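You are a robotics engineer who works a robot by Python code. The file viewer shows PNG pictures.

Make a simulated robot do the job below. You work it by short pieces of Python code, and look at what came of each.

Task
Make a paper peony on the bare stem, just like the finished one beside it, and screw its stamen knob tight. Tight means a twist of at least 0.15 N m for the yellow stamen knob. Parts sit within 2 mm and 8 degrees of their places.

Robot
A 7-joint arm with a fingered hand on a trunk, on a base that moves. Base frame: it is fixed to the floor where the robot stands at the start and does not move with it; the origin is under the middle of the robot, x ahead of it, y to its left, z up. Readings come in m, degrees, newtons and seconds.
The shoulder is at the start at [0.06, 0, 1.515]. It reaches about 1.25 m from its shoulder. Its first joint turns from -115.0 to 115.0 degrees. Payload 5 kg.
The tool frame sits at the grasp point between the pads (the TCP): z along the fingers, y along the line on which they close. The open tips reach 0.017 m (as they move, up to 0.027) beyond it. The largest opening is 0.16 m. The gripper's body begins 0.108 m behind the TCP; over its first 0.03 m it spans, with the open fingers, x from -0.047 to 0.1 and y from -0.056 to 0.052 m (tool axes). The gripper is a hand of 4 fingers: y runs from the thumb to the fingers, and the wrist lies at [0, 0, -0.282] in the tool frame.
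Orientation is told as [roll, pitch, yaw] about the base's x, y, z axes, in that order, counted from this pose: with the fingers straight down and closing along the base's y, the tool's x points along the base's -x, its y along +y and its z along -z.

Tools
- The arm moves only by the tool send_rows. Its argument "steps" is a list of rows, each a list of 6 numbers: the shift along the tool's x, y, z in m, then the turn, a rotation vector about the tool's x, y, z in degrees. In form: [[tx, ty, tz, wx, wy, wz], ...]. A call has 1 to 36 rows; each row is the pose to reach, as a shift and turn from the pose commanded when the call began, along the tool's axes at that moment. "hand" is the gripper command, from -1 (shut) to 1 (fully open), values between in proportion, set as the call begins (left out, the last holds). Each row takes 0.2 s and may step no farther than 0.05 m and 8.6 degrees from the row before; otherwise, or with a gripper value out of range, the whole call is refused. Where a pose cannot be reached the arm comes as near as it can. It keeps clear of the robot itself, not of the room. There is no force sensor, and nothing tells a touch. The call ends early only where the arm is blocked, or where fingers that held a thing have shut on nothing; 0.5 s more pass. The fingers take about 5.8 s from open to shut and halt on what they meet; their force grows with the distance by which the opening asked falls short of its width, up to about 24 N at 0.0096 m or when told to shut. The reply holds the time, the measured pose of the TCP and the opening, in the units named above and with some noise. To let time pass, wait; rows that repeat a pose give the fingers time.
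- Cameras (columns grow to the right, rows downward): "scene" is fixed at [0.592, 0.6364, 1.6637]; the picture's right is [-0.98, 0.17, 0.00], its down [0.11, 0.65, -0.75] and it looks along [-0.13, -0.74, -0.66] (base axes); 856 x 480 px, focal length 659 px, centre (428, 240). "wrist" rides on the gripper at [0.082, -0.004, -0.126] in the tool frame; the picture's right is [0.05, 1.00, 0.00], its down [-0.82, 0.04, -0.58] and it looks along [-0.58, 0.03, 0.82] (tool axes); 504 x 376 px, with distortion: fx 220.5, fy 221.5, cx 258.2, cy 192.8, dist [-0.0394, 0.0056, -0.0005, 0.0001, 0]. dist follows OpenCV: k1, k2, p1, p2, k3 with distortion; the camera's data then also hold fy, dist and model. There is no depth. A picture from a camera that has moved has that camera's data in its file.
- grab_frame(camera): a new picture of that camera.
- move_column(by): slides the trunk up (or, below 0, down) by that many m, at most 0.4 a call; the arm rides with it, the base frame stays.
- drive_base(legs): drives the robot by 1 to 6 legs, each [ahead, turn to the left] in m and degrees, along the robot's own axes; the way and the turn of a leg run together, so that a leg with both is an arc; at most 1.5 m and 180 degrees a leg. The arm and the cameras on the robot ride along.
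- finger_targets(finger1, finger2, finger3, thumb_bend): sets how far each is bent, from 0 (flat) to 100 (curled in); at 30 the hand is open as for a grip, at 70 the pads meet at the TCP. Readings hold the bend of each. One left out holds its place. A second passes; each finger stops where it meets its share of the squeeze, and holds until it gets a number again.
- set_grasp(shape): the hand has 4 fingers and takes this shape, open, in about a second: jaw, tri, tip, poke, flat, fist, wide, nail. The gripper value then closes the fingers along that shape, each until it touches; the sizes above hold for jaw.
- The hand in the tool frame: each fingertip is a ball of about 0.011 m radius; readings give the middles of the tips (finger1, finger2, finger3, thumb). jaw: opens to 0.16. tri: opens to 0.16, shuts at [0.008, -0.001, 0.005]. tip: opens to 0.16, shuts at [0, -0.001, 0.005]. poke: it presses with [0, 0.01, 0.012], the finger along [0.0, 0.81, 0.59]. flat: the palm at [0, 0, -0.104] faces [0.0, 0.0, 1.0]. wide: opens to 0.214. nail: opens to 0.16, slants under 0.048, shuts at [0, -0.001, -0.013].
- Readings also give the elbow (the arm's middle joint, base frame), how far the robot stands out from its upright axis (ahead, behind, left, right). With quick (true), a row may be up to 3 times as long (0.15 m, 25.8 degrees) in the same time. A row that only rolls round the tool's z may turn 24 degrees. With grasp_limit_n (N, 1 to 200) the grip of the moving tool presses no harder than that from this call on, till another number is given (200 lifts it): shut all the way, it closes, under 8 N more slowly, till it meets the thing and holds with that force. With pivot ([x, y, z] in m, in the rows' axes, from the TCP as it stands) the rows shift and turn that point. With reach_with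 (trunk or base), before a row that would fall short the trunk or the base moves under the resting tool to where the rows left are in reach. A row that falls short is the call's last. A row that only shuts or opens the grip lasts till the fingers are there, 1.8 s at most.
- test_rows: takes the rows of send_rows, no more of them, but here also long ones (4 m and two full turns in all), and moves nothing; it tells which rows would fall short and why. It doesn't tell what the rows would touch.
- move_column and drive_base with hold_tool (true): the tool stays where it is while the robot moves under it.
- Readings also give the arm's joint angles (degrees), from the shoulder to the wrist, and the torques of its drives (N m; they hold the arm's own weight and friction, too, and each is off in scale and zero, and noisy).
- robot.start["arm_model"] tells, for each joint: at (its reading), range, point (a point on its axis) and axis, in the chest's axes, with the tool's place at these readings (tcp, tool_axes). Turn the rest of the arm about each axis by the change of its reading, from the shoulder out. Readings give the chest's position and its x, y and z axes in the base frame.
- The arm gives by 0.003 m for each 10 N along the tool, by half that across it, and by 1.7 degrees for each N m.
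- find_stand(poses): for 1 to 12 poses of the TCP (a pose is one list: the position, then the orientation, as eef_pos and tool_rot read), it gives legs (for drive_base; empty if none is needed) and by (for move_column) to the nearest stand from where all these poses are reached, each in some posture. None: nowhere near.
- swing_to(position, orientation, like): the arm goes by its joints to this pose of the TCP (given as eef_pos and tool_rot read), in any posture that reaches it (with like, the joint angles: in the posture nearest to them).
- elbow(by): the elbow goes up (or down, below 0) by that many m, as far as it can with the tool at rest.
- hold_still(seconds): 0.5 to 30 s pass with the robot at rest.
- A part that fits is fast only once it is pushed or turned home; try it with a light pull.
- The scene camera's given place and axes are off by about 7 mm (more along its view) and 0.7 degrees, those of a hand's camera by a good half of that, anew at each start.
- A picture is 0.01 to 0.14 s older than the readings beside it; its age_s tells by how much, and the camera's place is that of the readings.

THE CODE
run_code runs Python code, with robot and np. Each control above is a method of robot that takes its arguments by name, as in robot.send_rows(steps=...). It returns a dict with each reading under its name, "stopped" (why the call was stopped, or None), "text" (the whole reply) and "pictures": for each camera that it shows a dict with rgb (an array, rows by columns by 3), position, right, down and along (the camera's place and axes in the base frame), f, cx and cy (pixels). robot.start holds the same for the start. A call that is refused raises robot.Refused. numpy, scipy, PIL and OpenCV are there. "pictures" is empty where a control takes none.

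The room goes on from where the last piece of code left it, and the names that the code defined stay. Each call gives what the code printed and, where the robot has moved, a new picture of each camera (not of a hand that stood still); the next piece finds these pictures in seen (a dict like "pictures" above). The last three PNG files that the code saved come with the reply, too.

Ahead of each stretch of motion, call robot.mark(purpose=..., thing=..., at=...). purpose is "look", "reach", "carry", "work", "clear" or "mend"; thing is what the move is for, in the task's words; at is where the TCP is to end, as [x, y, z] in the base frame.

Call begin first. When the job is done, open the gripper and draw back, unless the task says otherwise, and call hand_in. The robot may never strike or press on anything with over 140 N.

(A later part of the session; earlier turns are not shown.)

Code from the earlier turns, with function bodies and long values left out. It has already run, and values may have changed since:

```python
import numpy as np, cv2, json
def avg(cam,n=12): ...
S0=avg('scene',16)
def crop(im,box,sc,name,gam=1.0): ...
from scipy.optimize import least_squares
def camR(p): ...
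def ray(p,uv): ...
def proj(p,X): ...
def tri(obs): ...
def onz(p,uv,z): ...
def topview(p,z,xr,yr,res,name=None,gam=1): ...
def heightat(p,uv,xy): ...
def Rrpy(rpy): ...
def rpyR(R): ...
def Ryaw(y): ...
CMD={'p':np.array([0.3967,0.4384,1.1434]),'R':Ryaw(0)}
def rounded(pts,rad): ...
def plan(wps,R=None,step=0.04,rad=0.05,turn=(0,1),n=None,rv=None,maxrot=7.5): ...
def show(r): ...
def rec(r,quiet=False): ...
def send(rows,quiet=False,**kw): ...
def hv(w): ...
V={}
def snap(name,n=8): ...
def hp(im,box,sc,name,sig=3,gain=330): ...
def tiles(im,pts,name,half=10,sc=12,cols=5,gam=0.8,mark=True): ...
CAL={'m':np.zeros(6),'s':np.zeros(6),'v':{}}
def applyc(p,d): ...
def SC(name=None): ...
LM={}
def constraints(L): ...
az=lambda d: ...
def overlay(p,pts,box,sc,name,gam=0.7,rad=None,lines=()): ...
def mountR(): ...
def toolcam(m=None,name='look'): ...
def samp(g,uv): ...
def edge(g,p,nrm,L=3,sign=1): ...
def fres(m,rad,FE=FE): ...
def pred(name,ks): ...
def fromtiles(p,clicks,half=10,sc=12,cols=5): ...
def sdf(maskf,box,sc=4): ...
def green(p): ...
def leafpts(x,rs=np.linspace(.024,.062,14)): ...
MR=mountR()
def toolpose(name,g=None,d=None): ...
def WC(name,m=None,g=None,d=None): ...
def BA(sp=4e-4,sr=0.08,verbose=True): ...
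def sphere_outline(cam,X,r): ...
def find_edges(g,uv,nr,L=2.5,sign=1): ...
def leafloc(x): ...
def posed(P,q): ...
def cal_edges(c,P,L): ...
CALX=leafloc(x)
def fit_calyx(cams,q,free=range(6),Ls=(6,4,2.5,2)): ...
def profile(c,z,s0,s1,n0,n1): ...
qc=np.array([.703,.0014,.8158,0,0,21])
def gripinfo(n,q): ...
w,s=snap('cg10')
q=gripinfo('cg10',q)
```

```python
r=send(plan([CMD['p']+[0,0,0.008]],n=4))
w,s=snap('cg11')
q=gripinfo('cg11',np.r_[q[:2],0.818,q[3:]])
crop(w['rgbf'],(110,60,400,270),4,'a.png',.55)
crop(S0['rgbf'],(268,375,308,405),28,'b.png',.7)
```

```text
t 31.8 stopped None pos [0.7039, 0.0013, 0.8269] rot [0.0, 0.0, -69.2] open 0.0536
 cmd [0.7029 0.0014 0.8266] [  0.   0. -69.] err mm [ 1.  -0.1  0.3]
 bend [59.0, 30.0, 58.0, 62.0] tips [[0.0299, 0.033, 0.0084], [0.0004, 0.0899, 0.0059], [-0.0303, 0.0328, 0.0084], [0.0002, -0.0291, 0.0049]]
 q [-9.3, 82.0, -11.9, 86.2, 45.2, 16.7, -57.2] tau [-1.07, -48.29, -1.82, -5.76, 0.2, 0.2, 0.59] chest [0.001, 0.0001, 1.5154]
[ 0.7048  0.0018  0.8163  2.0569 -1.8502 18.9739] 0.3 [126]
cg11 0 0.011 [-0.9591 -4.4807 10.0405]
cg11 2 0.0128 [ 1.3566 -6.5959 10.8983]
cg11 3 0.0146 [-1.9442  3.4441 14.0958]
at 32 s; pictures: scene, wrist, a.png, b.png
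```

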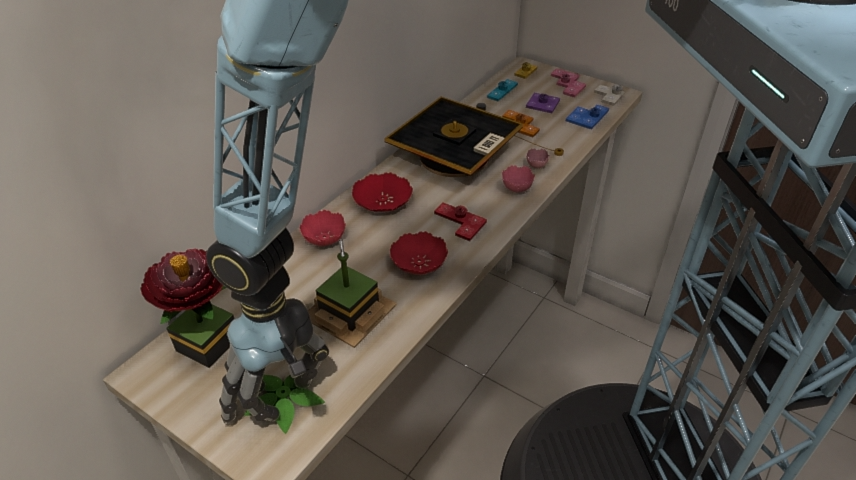

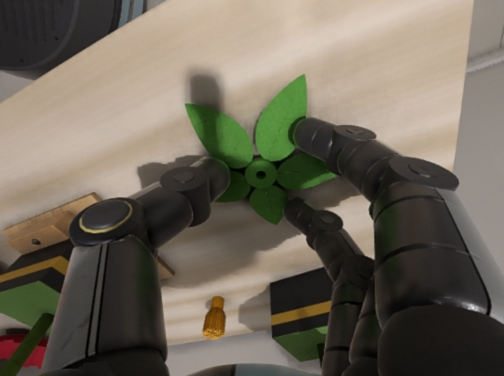

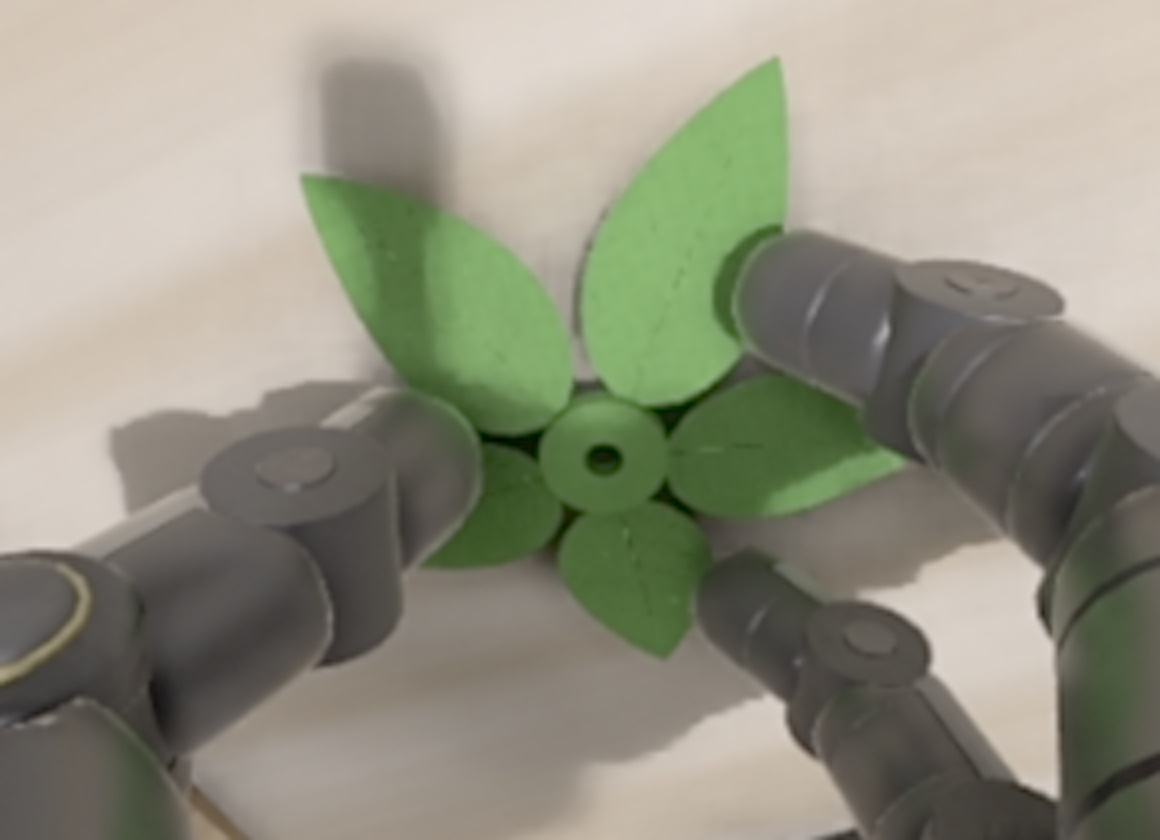

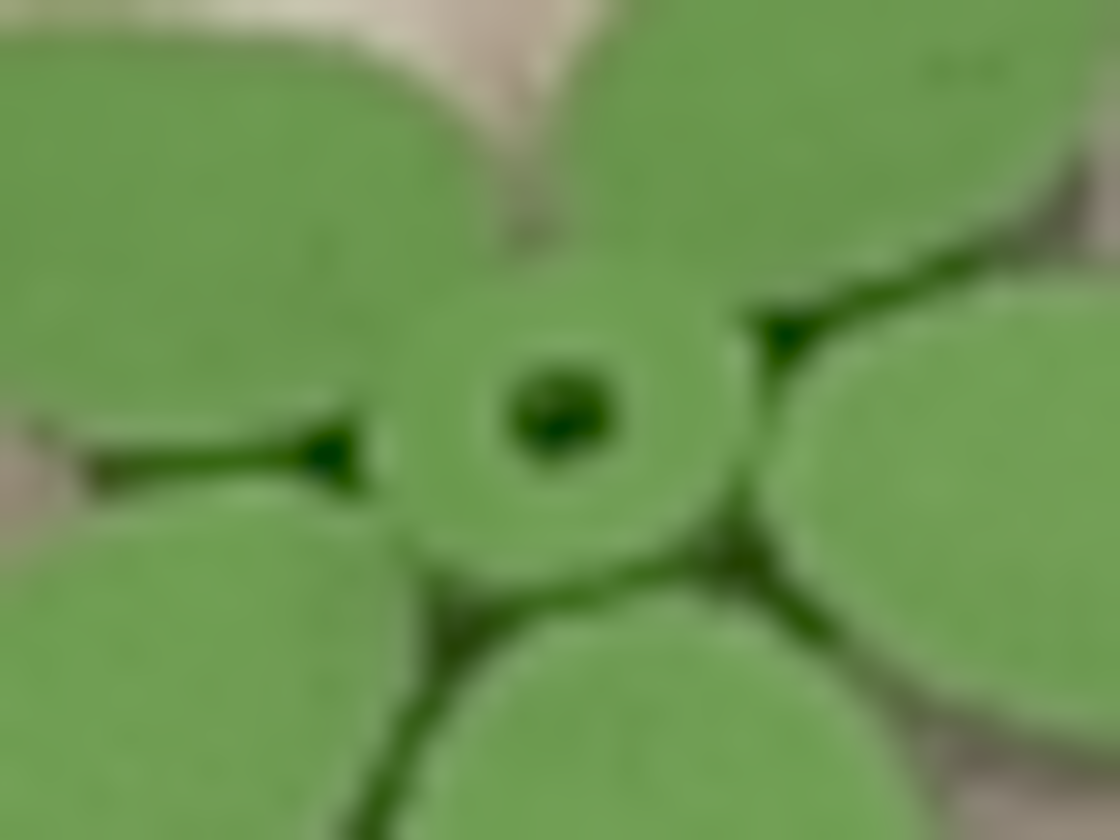

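```python
tgt=np.array([0.7060,0.0025,0.850])
robot.mark(purpose='mend',thing='green calyx of the paper peony',at=[0.706,0.0025,0.815])
r=send(plan([tgt],step=0.012),grasp_limit_n=200)
r=rec(robot.set_grasp(shape='nail')); print(r['text'][:600])
r=send(plan([[0.7060,0.0025,0.845]],n=20),hand=hv(0.034)); print(r['text'][:600])
w,s=snap('n1')
q=fit_calyx([WC('n1'),SC('n1')],[.706,.0025,.8158,0,0,19],free=[0,1,5]); print(q)
crop(w['rgbf'],(160,100,360,260),6,'a.png',.55)
crop(s['rgbf'],(210,310,350,440),8,'b.png',.6)
```

```text
t 32.5 stopped None pos [0.7067, 0.0013, 0.8526] rot [0.1, 0.0, -69.2] open 0.0532
 cmd [0.706  0.0025 0.85  ] [  0.   0. -69.] err mm [ 0.7 -1.2  2.6]
 bend [59.0, 30.0, 58.0, 62.0] tips [[0.0299, 0.033, 0.0084], [0.0004, 0.0899, 0.0059], [-0.0303, 0.0328, 0.0084], [0.0002, -0.0291, 0.0049]]
 q [-9.7, 79.5, -12.3, 88.1, 44.6, 17.3, -56.7] tau [-1.6, -48.54, -2.21, -6.55, 0.19, 0.14, 0.53] chest [0.0009, 0.0, 1.5153]
t 33.4 stopped None pos [0.7068, 0.0011, 0.8523] rot [0.0, 0.0, -69.2] open 0.1602
 cmd [0.706  0.0025 0.85  ] [  0.   0. -69.] err mm [ 0.8 -1.4  2.3]
 bend [11.0, 30.0, 11.0, 31.0] tips [[0.0304, 0.1151, -0.0078], [0.0004, 0.0899, 0.0059], [-0.0299, 0.1136, -0.0069], [-0.0003, -0.0894, 0.0066]]
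 q [-9.7, 79.6, -12.3, 88.1, 44.6, 17.4, -56.6] tau [-1.17, -49.38, -1.92, -5.41, 0.18, 0.14, 0.48] chest [0.0011, -0.0001, 1.5154]
t: 33.4
eef_pos: [0.7068, 0.0011, 0.8523]
tool_rot: [0.0, 0.0, -69.2]
opening: 0.1602
shape: nail
bend: [11.0, 30.0, 11.0, 31.0]
fingertips: [[0.0304, 0.1151, -0.0078], [0.0004, 0.0899, 0.0059], [-0.0299, 0.1136, -0.0069], [-0.0003, -0.0894, 0.0066]]
joint angles: [-9.7, 79.6, -12.3, 88.1, 44.6, 17.4, -56.6]
joint torques: [-1.17, -49.38, -1.92, -5.41, 0.18, 0.14, 0.48]
elbow: [0.5524, 0.0755, 1.5665]
trunk travel left (down, up): [-0.87, 0.12]
robot x, y, heading: [0.0009, -0.003, -0.0]
stands out: [0.841, 0.31, 0.35, 0.35]
chest position: [0.0011, -0.0001, 1.5154]
chest axes: [[1.0, 0.0, -0.
t 40.0 stopped None pos [0.706, 0.0033, 0.8463] rot [0.0, 0.0, -69.2] open 0.0345
 cmd [0.706  0.0025 0.845 ] [  0.   0. -69.] err mm [0.  0.8 1.3]
 bend [1.0, 67.0, 1.0, 51.0] tips [[0.0306, 0.1251, -0.0152], [0.0003, 0.0277, -0.0118], [-0.0304, 0.1251, -0.0144], [0.0003, -0.0299, -0.0133]]
 q [-9.7, 80.1, -12.3, 87.5, 44.6, 17.4, -56.4] tau [-1.03, -49.92, -1.7, -5.38, 0.3, 0.07, 0.45] chest [0.0011, -0.0001, 1.5154]
t: 40.0
eef_pos: [0.706, 0.0033, 0.8463]
tool_rot: [0.0, 0.0, -69.2]
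opening: 0.0345
shape: nail
bend: [1.0, 67.0, 1.0, 51.0]
fingertips: [[0.0306, 0.1251, -0.0152], [0.0003, 0.0277, -0.0118], [-0.0304, 0.1251, -0.0144], [0.0003, -0.0299, -0.0133]]
joint angles: [-9.7, 80.1, -12.3, 87.5, 44.6, 17.4, -56.4]
joint torques: [-1.03, -49.92, -1.7, -5.38, 0.3, 0.07, 0.45]
elbow: [0.5529, 0.0751, 1.5578]
joints allow a turn about the tool's z of: [250.0, -200.0]
trunk travel left (down, up): [-0.87, 0.12]
robot x, y, heading: [0.0009, -0.003, -0.0]
stands out: [0.853, 0.31, 0.35, 0.35]
chest position
(array([ 0.7053,  0.0022,  0.8158,  0.    ,  0.    , 18.8078]), np.float64(0.3), [167, 146])
at 40 s; pictures: scene, wrist, a.png, b.png
```

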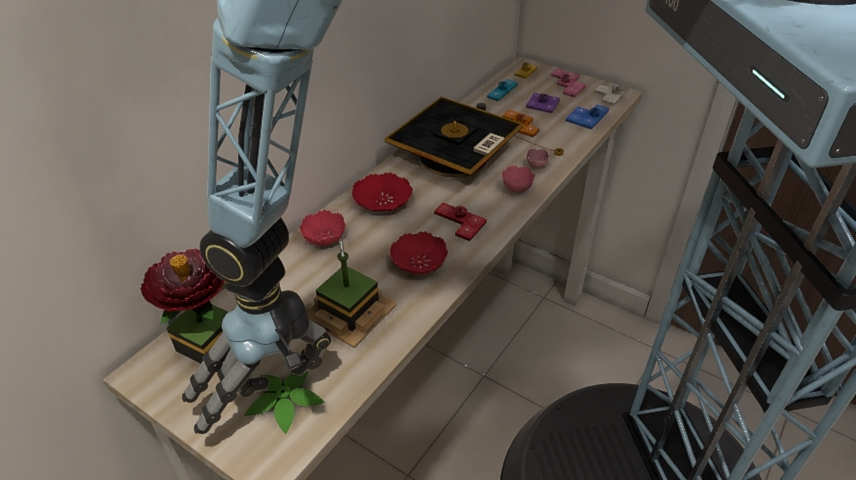

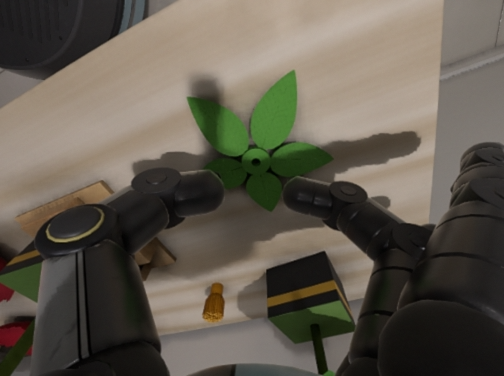

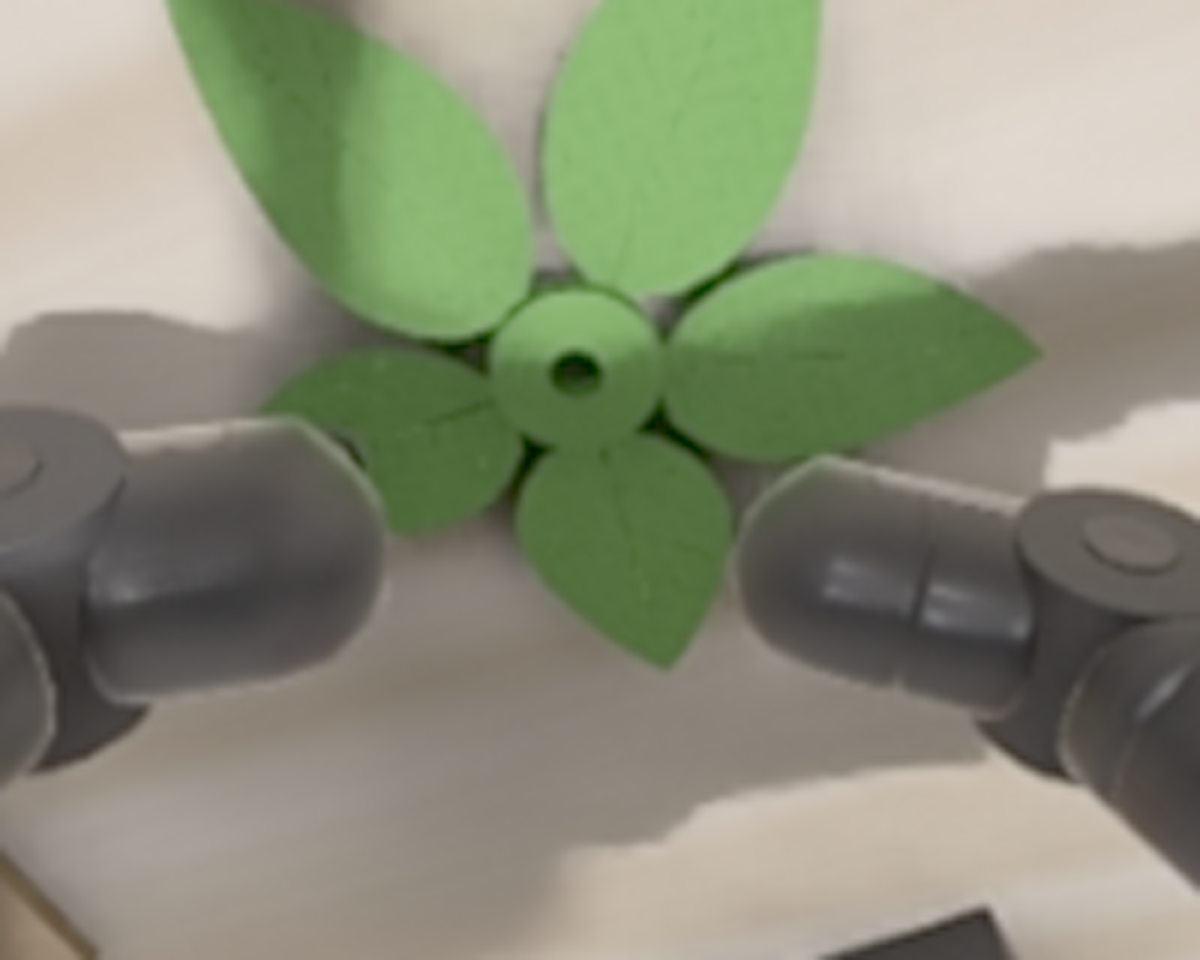

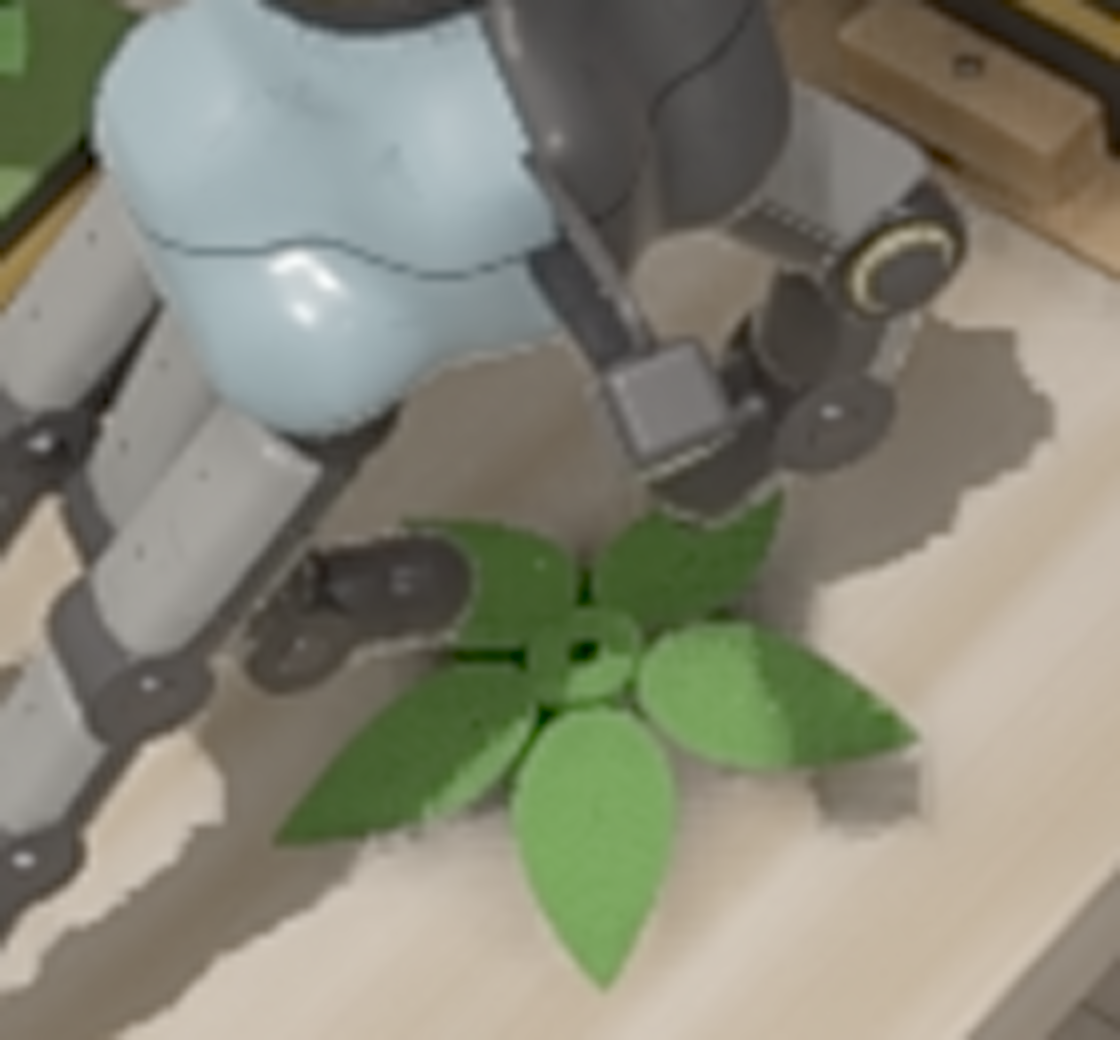

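```python
c=toolcam(None,'n1')
def onx(c,uv,x=0):
    o,d=ray(c,uv); return o+d*(x-o[0])/d[0]
for nm,(u,v) in {'thumbnail':(357,447),'thumbplate':(295,418),'fingerplate':(825,457),'thumbin':(386,545),'fingerin':(737,560)}.items():
    print(nm,[onx(c,(160+u/6,100+v/6),x) for x in (0,.003,.006)])
w,s=snap('n1',16)
crop(w['rgbf'],(195,160,315,220),10,'a.png',.5)
crop(V['look']['s']['rgbf'],(105,260,165,305),18,'b.png',.6)
crop(s['rgbf'],(240,360,320,405),14,'c.png',.6)
```

```text
thumbnail [array([ 0.    , -0.0255,  0.0089]), array([ 0.003 , -0.0246,  0.0039]), array([ 0.006 , -0.0237, -0.0011])]
thumbplate [array([ 0.    , -0.0335,  0.0148]), array([ 0.003 , -0.0324,  0.0096]), array([ 0.006 , -0.0312,  0.0044])]
fingerplate [array([0.    , 0.0281, 0.0114]), array([0.003 , 0.0269, 0.0063]), array([0.006 , 0.0257, 0.0012])]
thumbin [array([ 0.    , -0.0198, -0.0099]), array([ 0.003 , -0.0192, -0.0142]), array([ 0.006 , -0.0185, -0.0185])]
fingerin [array([ 0.    ,  0.0159, -0.0099]), array([ 0.003 ,  0.0152, -0.0142]), array([ 0.006 ,  0.0145, -0.0184])]
at 40 s; pictures: a.png, b.png, c.png
```

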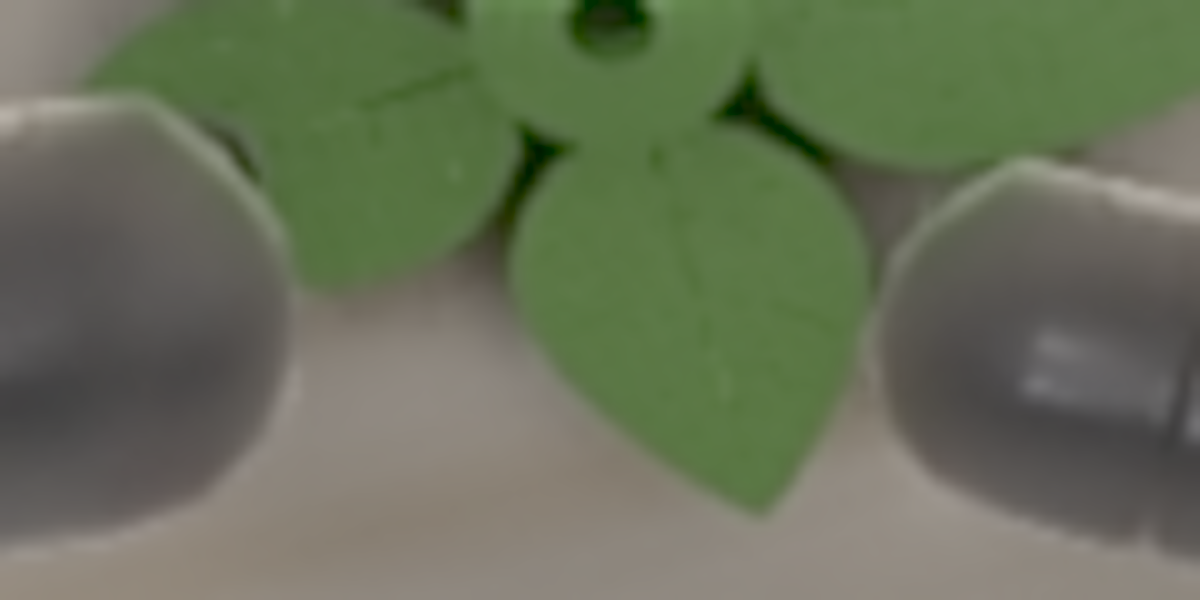

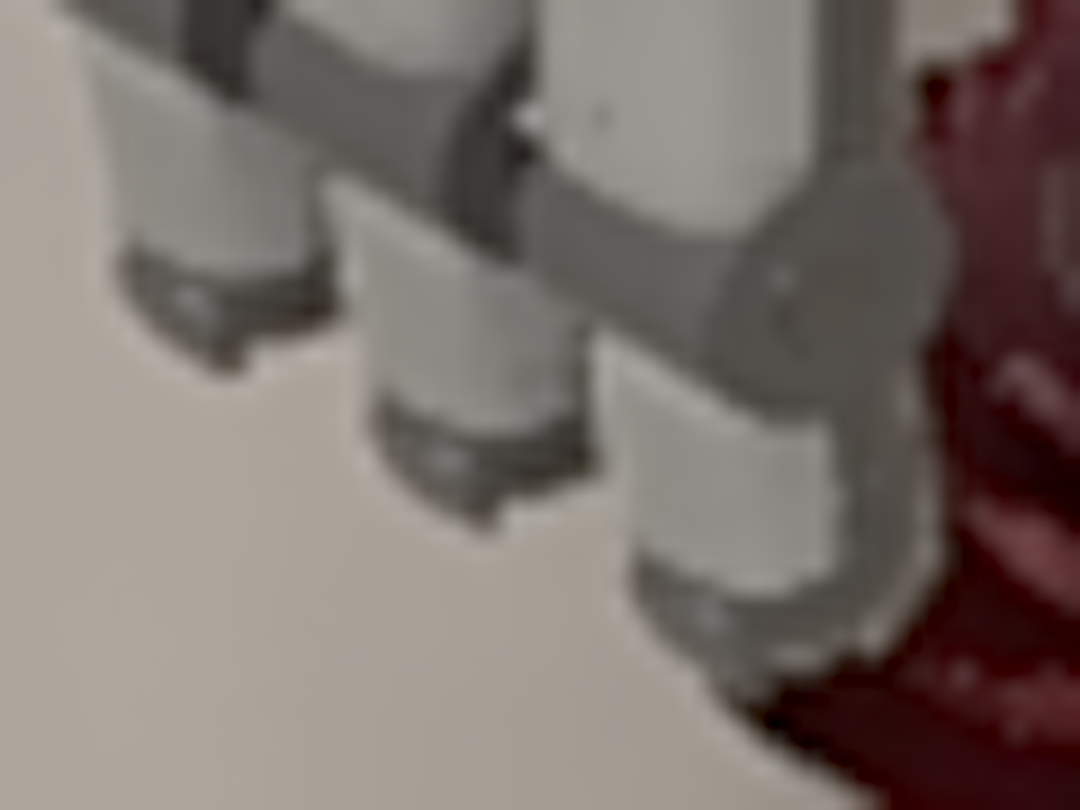

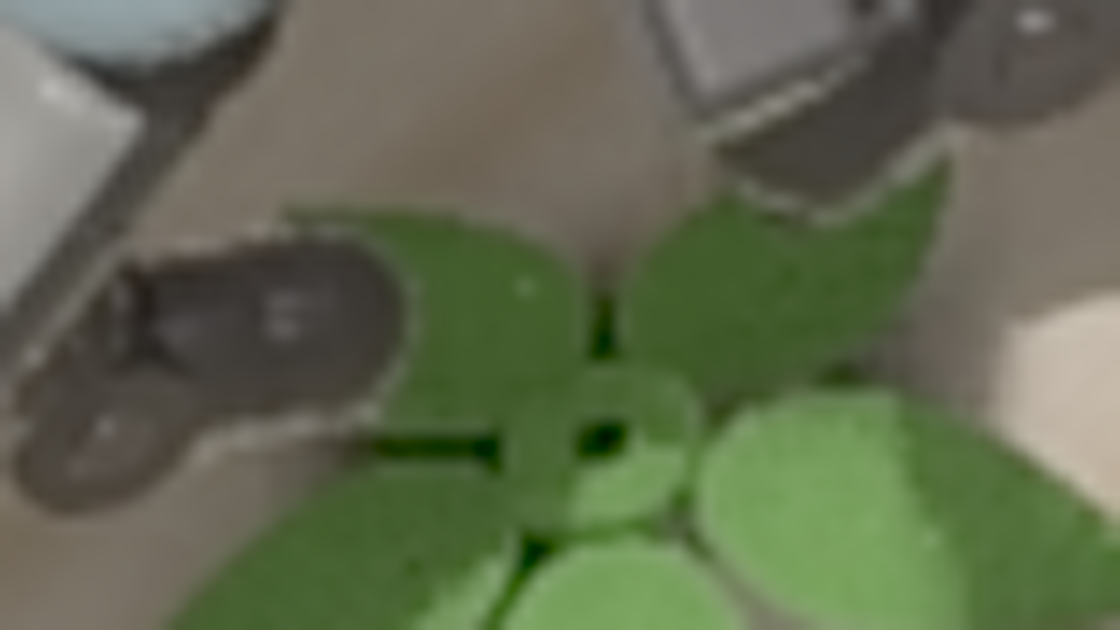

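```python
def ball_edges(name,i,a0,a1,rad,L=4):
    c=toolcam(None,name); X=np.array(V[name]['r']['fingertips'][i]); uv=proj(c,sphere_outline(c,X,rad))[:-1]; ce=proj(c,X)[0]
    nr=uv-ce; nr/=np.linalg.norm(nr,axis=1,keepdims=True); an=np.degrees(np.arctan2(-nr[:,1],nr[:,0])); sel=((an-a0)%360)<=(a1-a0)
    e,mx,ok=find_edges(V[name]['w']['rgbf'][...,1],uv[sel],nr[sel],L); return [(X,i,q,name) for q,m,o in zip(e,mx,ok) if o and m>3]
FE2=[]
for nm,lst in {'look':[(3,0,60),(0,95,185),(1,100,190),(2,100,190)],'calyx_pre':[(3,-10,55),(0,100,210),(2,100,210)],'calyx_lift':[(0,110,190),(2,110,220)],'cg5':[(3,-25,50),(0,110,220),(2,110,220)],'n1':[(3,-85,-10),(1,165,245)]}.items():
    for i,a0,a1 in lst: FE2+=ball_edges(nm,i,a0,a1,.0118 if i==3 else .0112)
def fres2(m,rf,rt):
    c=toolcam(m); X=np.array([f[0] for f in FE2]); d=FD@camR(c).T
    return np.linalg.norm(np.cross(X-c['position'],d),axis=1)-np.where(np.array([f[1] for f in FE2])==3,rt,rf)
c=toolcam(); FD=np.array([camR(c).T@ray(c,f[2])[1] for f in FE2])
for wgt in (0.01,1):
    sol=least_squares(lambda x:np.r_[fres2(np.r_[x[:3],CAL['m'][3:]],x[3],x[4])*1e3,(x[3]-.011)*2e4*wgt,(x[4]-.013)*2e4*wgt],np.r_[CAL['m'][:3],.011,.013],loss='soft_l1',f_scale=.5); print(sol.x*1e3,np.std(sol.fun),'tool offs',MR@sol.x[:3]*1e3)
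    import collections; D=collections.defaultdict(list)
    for f,e in zip(FE2,sol.fun): D[(f[3],f[1])].append(round(e,1))
    if wgt<1:
        for k in D: print(k,np.array(D[k]))
```

```text
[ 1.8093  0.4815  7.7042 10.2622 11.6051] 0.5898999640315368 tool offs [-4.7332  2.0582  6.0184]
('look', 3) [-0.1 -0.1  0.3  0.5  0.4  0.3]
('look', 0) [0.1 0.2 0.2 0.3 0.3 0.3 0.3 0.4 0.4]
('look', 1) [0.3 0.3 0.4 0.5 0.4 0.4 0.3 0.3 0.2 0.2]
('look', 2) [ 0.3  0.2  0.3  0.2  0.  -0.1 -0.2 -0.2 -0.3 -0.4]
('calyx_pre', 3) [-0.8 -1.1 -1.1 -1.  -1.  -0.7 -0.5 -0.3]
('calyx_pre', 0) [-0.1  0.3  0.5  0.6  0.7  0.9  1.   1.   1.   1.   0.9]
('calyx_pre', 2) [ 0.2  0.3  0.2  0.1 -0.  -0.1 -0.3 -0.4 -0.5 -0.6 -0.7 -0.8]
('calyx_lift', 0) [0.  0.1 0.2 0.  0.1 0.1 0.3]
('calyx_lift', 2) [-1.1 -1.3 -1.2 -1.1 -1.2 -1.2 -1.  -0.9 -0.6 -0.2 -0.2 -0. ]
('cg5', 3) [ 0.5  0.6  0.1 -0.3  0.2  0.2  0.3  0.2]
('cg5', 0) [-1.1 -1.1 -1.  -0.9 -1.  -1.1 -1.1 -1.1 -0.9  1.9]
('cg5', 2) [-0.8 -0.7 -0.3 -0.2 -0.2 -0.   0.  -0.  -0.2 -0.2 -0.3 -0.3]
('n1', 3) [ 0.1  0.1  0.2  0.4  0.4 -0.1 -0.1 -0. ]
('n1', 1) [0.  0.3 0.5 0.6 0.6 0.4 0.4 0.5]
[ 1.974   0.2564 10.6278 10.9601 12.9737] 0.7413155861510967 tool offs [-6.2239  2.3006  8.5371]
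at 40 s; pictures: none, as the robot has not moved
```

```python
EXTRA=[lambda m,s,vv,L: list(fres2(m,0.0104,0.0118)[::2]/1.3e-3)]
BA(verbose=['c0','ch','pin','PL','TL','TR','knob'])
ZH=LM['ch'][2]
for cams in ([WC('n1')],[SC('n1')]):
    q,e,k=fit_calyx(cams,[.706,.0025,ZH,0,0,19],free=[0,1,5]); tp,tR=toolpose('n1'); print(q,e,k,(q[:3]-tp)@tR)
q,e,k=fit_calyx([WC('n1')],q,free=[0,1,2,5]); print(q,e,k,(q[:3]-tp)@tR)
print(onz(WC('n1'),(160+576.5/6,100+372/6),ZH))
```

```text
scene rms 0.18 {}
start rms 0.24 {}
look rms 0.16 {}
calyx_pre rms 0.18 {}
calyx_low rms 0.11 {}
mount [1.8705 0.4477 8.4049] [-0.1883 -0.1156  0.0841] sd [0.4694 0.4941 0.685 ] [0.1379 0.1451 0.1211]
scene [  7.5303   1.1199 -10.3452] [-0.2509 -0.1736  0.4346] g [0.0058 0.0825 0.0015]
start [ 0.27 -0.12  0.17] [-0.07 -0.19  0.05]
look [ 0.06 -0.03  0.07] [-0.03  0.01  0.05]
calyx_pre [-0.02 -0.06 -0.34] [0.02 0.01 0.01]
calyx_low [-0.08  0.1   0.21] [ 0.03 -0.02 -0.07]
c0 [ 0.7446 -0.0478  0.7985] [0.5 0.7 0.9]
ch [0.6995 0.0002 0.8154] [0.5 0.6 1. ]
pin [ 0.5904 -0.1614  0.9686] [0.7 1.  1.2]
PL [ 0.6745 -0.161   0.804 ] [0.6 0.9 0.9]
TL [ 0.6434 -0.1615  0.8633] [0.7 0.9 1.1]
TR [ 0.537  -0.1613  0.8633] [0.8 1.  1.1]
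knob [ 0.7369 -0.1954  0.8421] [0.9 1.5 1.6]
[ 0.7064  0.0019  0.8154  0.      0.     18.7147] 0.19 [165] [-0.0007  0.0002  0.0296]
[ 0.7074  0.0022  0.8154  0.      0.     18.4759] 0.12 [146] [-0.0008  0.0013  0.0296]
[ 0.7065  0.0018  0.8149  0.      0.     18.7244] 0.11 [165] [-0.0009  0.0003  0.0301]
[0.7064 0.0021 0.8154]
at 40 s; pictures: none, as the robot has not moved
```

```python
tgt=np.array([0.7066,0.0019,0.8125])
robot.mark(purpose='reach',thing='green calyx of the paper peony',at=tgt.tolist())
r=send(plan([tgt],step=0.008),hand=hv(0.022))
w,s=snap('n2')
qc=np.array([.7066,.0019,ZH,0,0,18.7])
print(fit_calyx([WC('n2')],qc,free=[0,1,2,5]))
crop(w['rgbf'],(160,100,360,260),6,'a.png',.55)
crop(s['rgbf'],(240,360,320,420),14,'b.png',.6)
```

```text
t 41.6 stopped None pos [0.706, 0.0016, 0.8136] rot [-0.2, 0.0, -69.1] open 0.0216
 cmd [0.7066 0.0019 0.8125] [  0.   0. -69.] err mm [-0.6 -0.3  1.1]
 bend [1.0, 70.0, 2.0, 55.0] tips [[0.0306, 0.1251, -0.0152], [-0.0005, 0.0223, -0.0115], [-0.0304, 0.124, -0.0145], [0.0003, -0.0234, -0.0135]]
 q [-9.8, 84.0, -12.5, 84.0, 46.3, 17.4, -57.3] tau [-1.12, -50.2, -1.61, -5.68, 0.27, 0.05, 0.45] chest [-0.0003, 0.0, 1.5148]
(array([ 0.7075,  0.0017,  0.8157,  0.    ,  0.    , 18.7249]), np.float64(0.19), [135])
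at 42 s; pictures: scene, wrist, a.png, b.png
```

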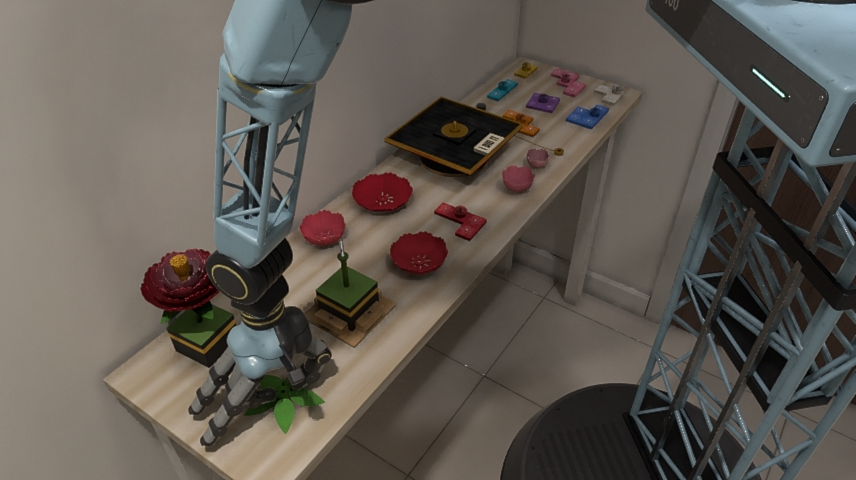

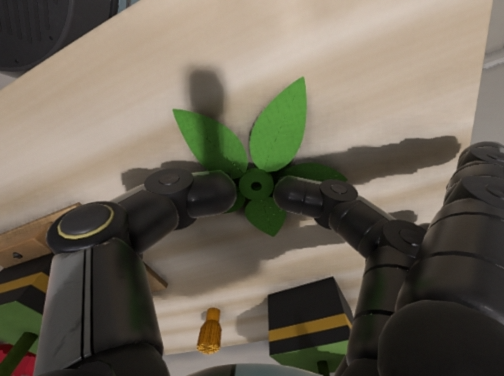

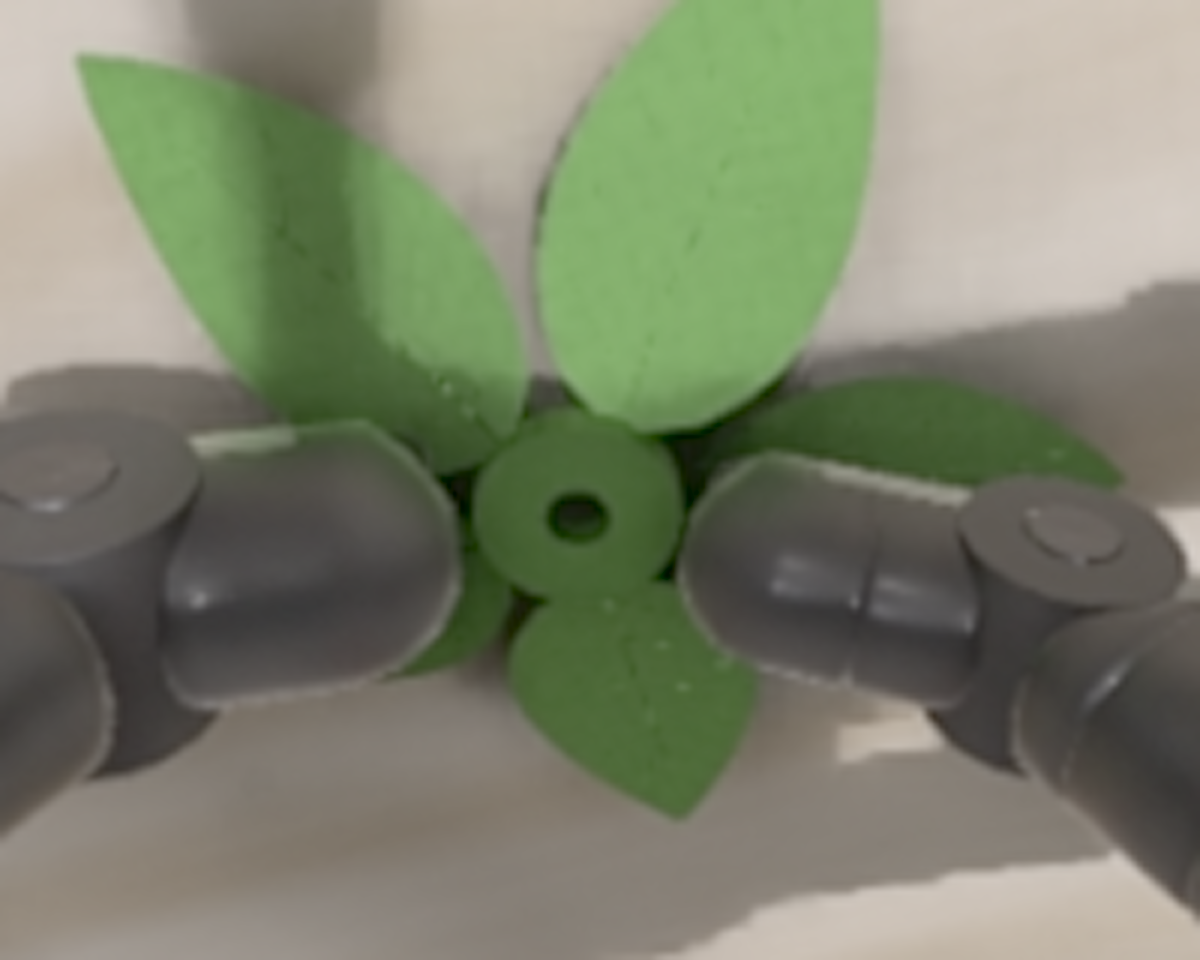

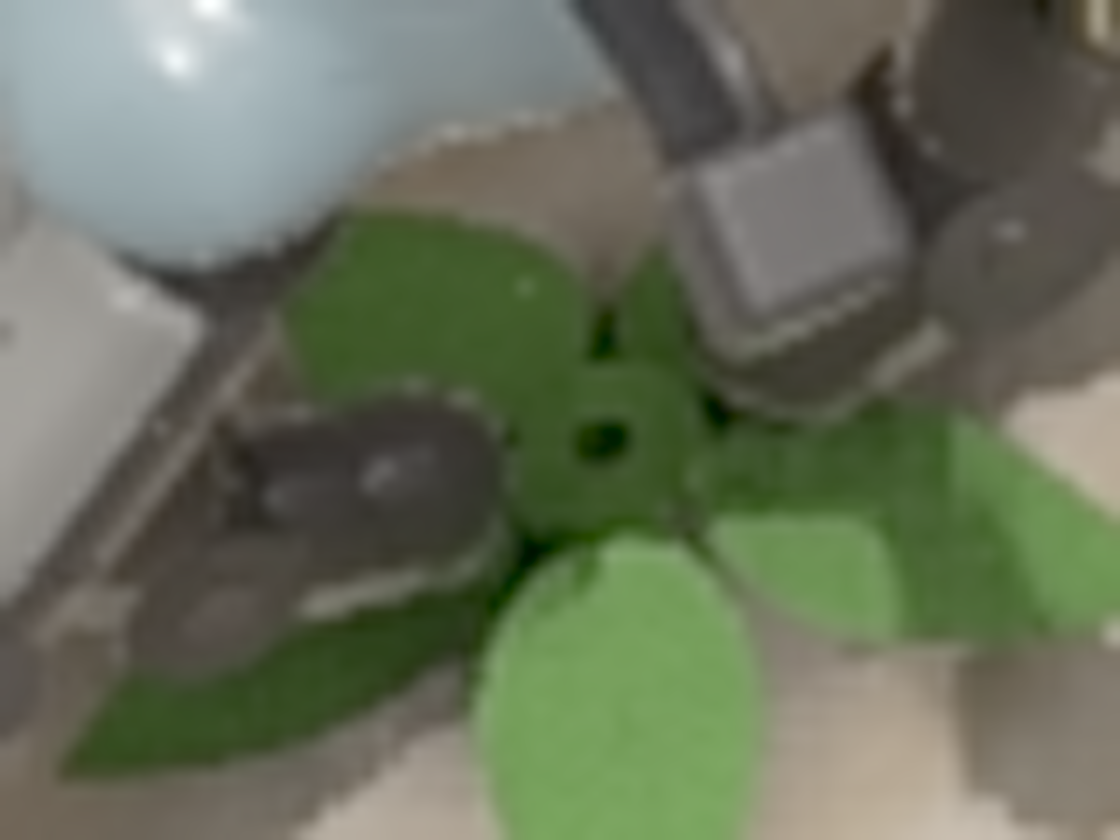

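```python
r=send(plan([[0.7068,0.0019,0.8112]],n=1))
r=send([[0]*6],hand=-1,grasp_limit_n=5)
w,s=snap('n3')
print(fit_calyx([WC('n3')],qc))
crop(w['rgbf'],(160,100,360,260),6,'a.png',.55)
crop(s['rgbf'],(240,360,320,420),14,'b.png',.6)
```

```text
t 42.1 stopped None pos [0.7081, 0.0021, 0.8126] rot [-0.1, 0.0, -69.1] open 0.0217
 cmd [0.7068 0.0019 0.8112] [  0.   0. -69.] err mm [1.3 0.2 1.4]
 bend [1.0, 70.0, 2.0, 55.0] tips [[0.0306, 0.1251, -0.0152], [-0.0005, 0.0223, -0.0115], [-0.0301, 0.1244, -0.0137], [0.0003, -0.0234, -0.0135]]
 q [-9.7, 84.1, -12.5, 83.9, 46.3, 17.3, -57.3] tau [-2.25, -49.62, -2.13, -5.64, 0.24, 0.22, 0.51] chest [-0.0005, 0.0, 1.5148]
t 43.5 stopped None pos [0.708, 0.0022, 0.8125] rot [-0.1, 0.0, -69.1] open 0.0149
 cmd [0.7068 0.0019 0.8112] [  0.   0. -69.] err mm [1.2 0.3 1.3]
 bend [12.0, 72.0, 14.0, 57.0] tips [[0.0305, 0.1115, -0.0045], [-0.0007, 0.0169, -0.0119], [-0.0302, 0.1114, -0.0038], [0.0003, -0.0202, -0.0141]]
 q [-9.7, 84.1, -12.5, 83.9, 46.3, 17.3, -57.3] tau [-1.91, -48.51, -1.32, -5.54, 0.19, 0.17, 0.49] chest [-0.0004, 0.0, 1.5148]
(array([ 0.7062,  0.0014,  0.8155,  0.2875,  0.0932, 18.5761]), np.float64(0.11), [125])
at 43 s; pictures: scene, wrist, a.png, b.png
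```

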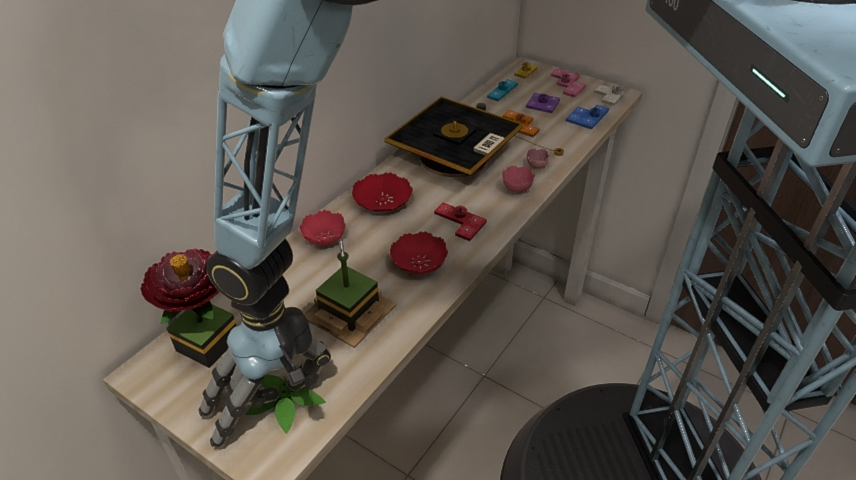

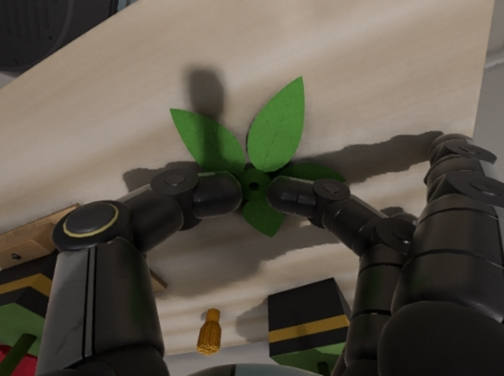

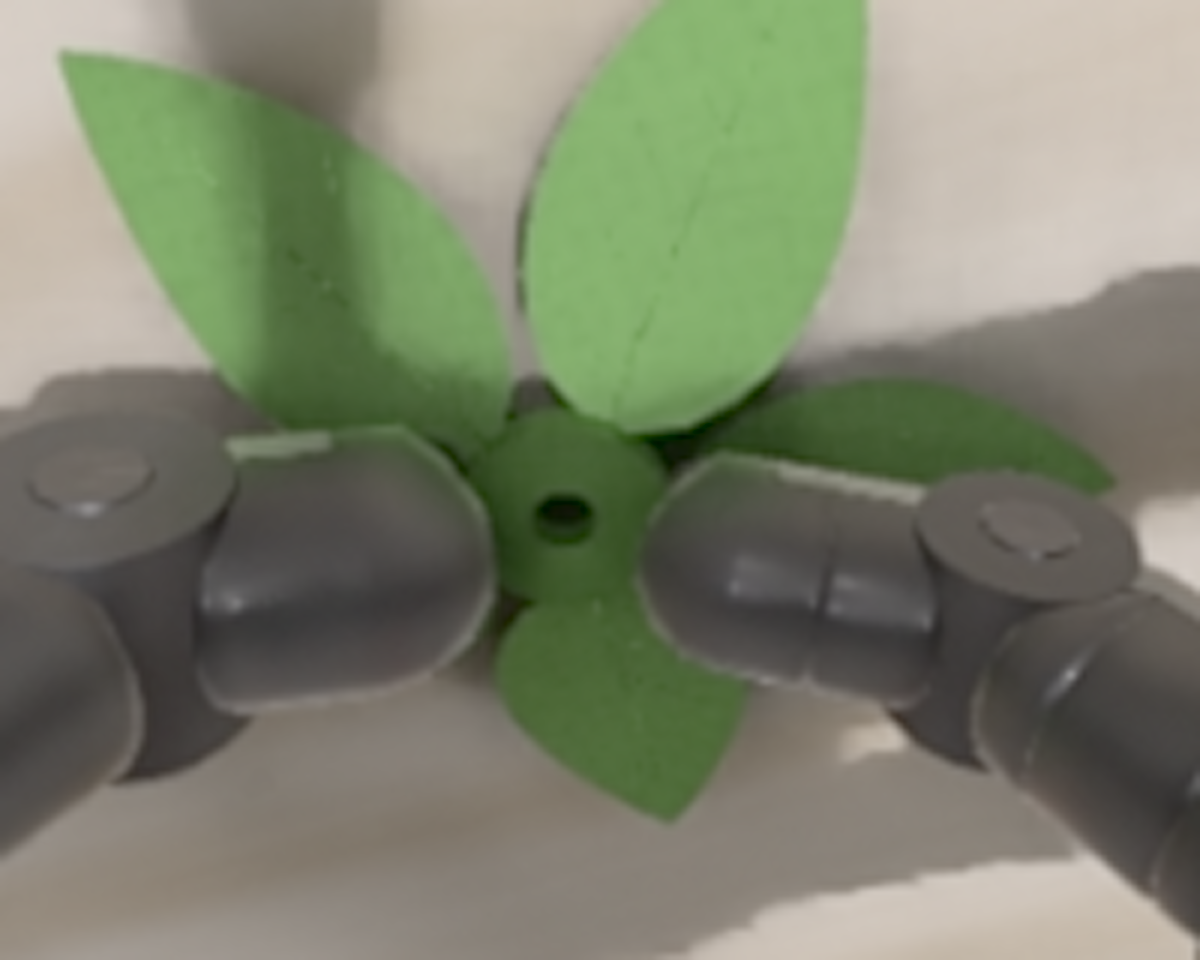

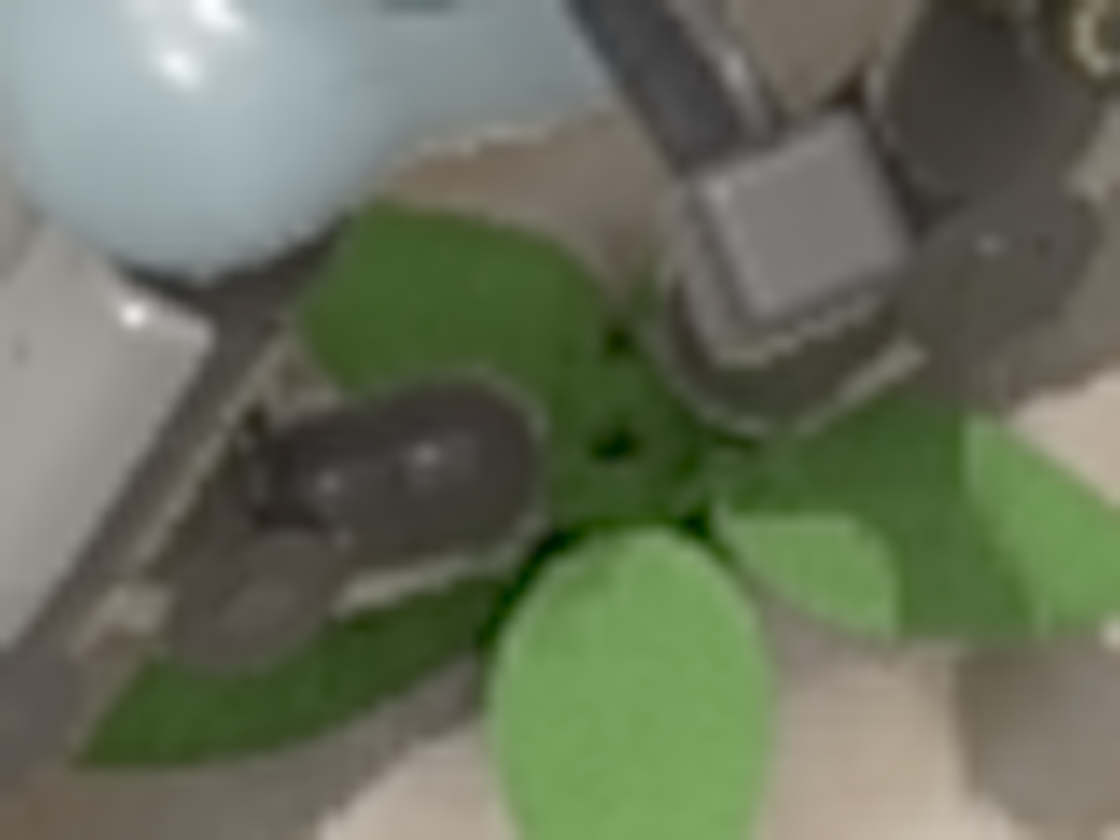

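```python
robot.mark(purpose='carry',thing='green calyx of the paper peony',at=[0.590,-0.1614,0.94])
r=send([[0,0,-z,0,0,0] for z in (0.003,0.009,0.017)])
w,s=snap('n4')
q,e,k=fit_calyx([WC('n4')],[.7062,.0014,.8325,0,0,18.6]);print(q,e,k)
crop(w['rgbf'],(160,60,360,260),5,'a.png',.55)
```

```text
t 44.5 stopped None pos [0.7077, 0.0026, 0.8292] rot [-0.1, 0.0, -69.1] open 0.0145
 cmd [0.7068 0.0019 0.8282] [  0.   0. -69.] err mm [0.9 0.7 1. ]
 bend [21.0, 72.0, 22.0, 57.0] tips [[0.0293, 0.1018, 0.0006], [-0.0007, 0.0169, -0.0119], [-0.0303, 0.1, 0.002], [0.0003, -0.0202, -0.0141]]
 q [-9.7, 82.2, -12.5, 85.7, 45.9, 17.3, -57.3] tau [-1.19, -48.75, -2.23, -5.45, 0.08, 0.15, 0.56] chest [-0.0005, 0.0, 1.5148]
[ 0.7059  0.0014  0.8326  1.0813 -1.0587 18.5147] 0.13 [119]
at 45 s; pictures: scene, wrist, a.png
```

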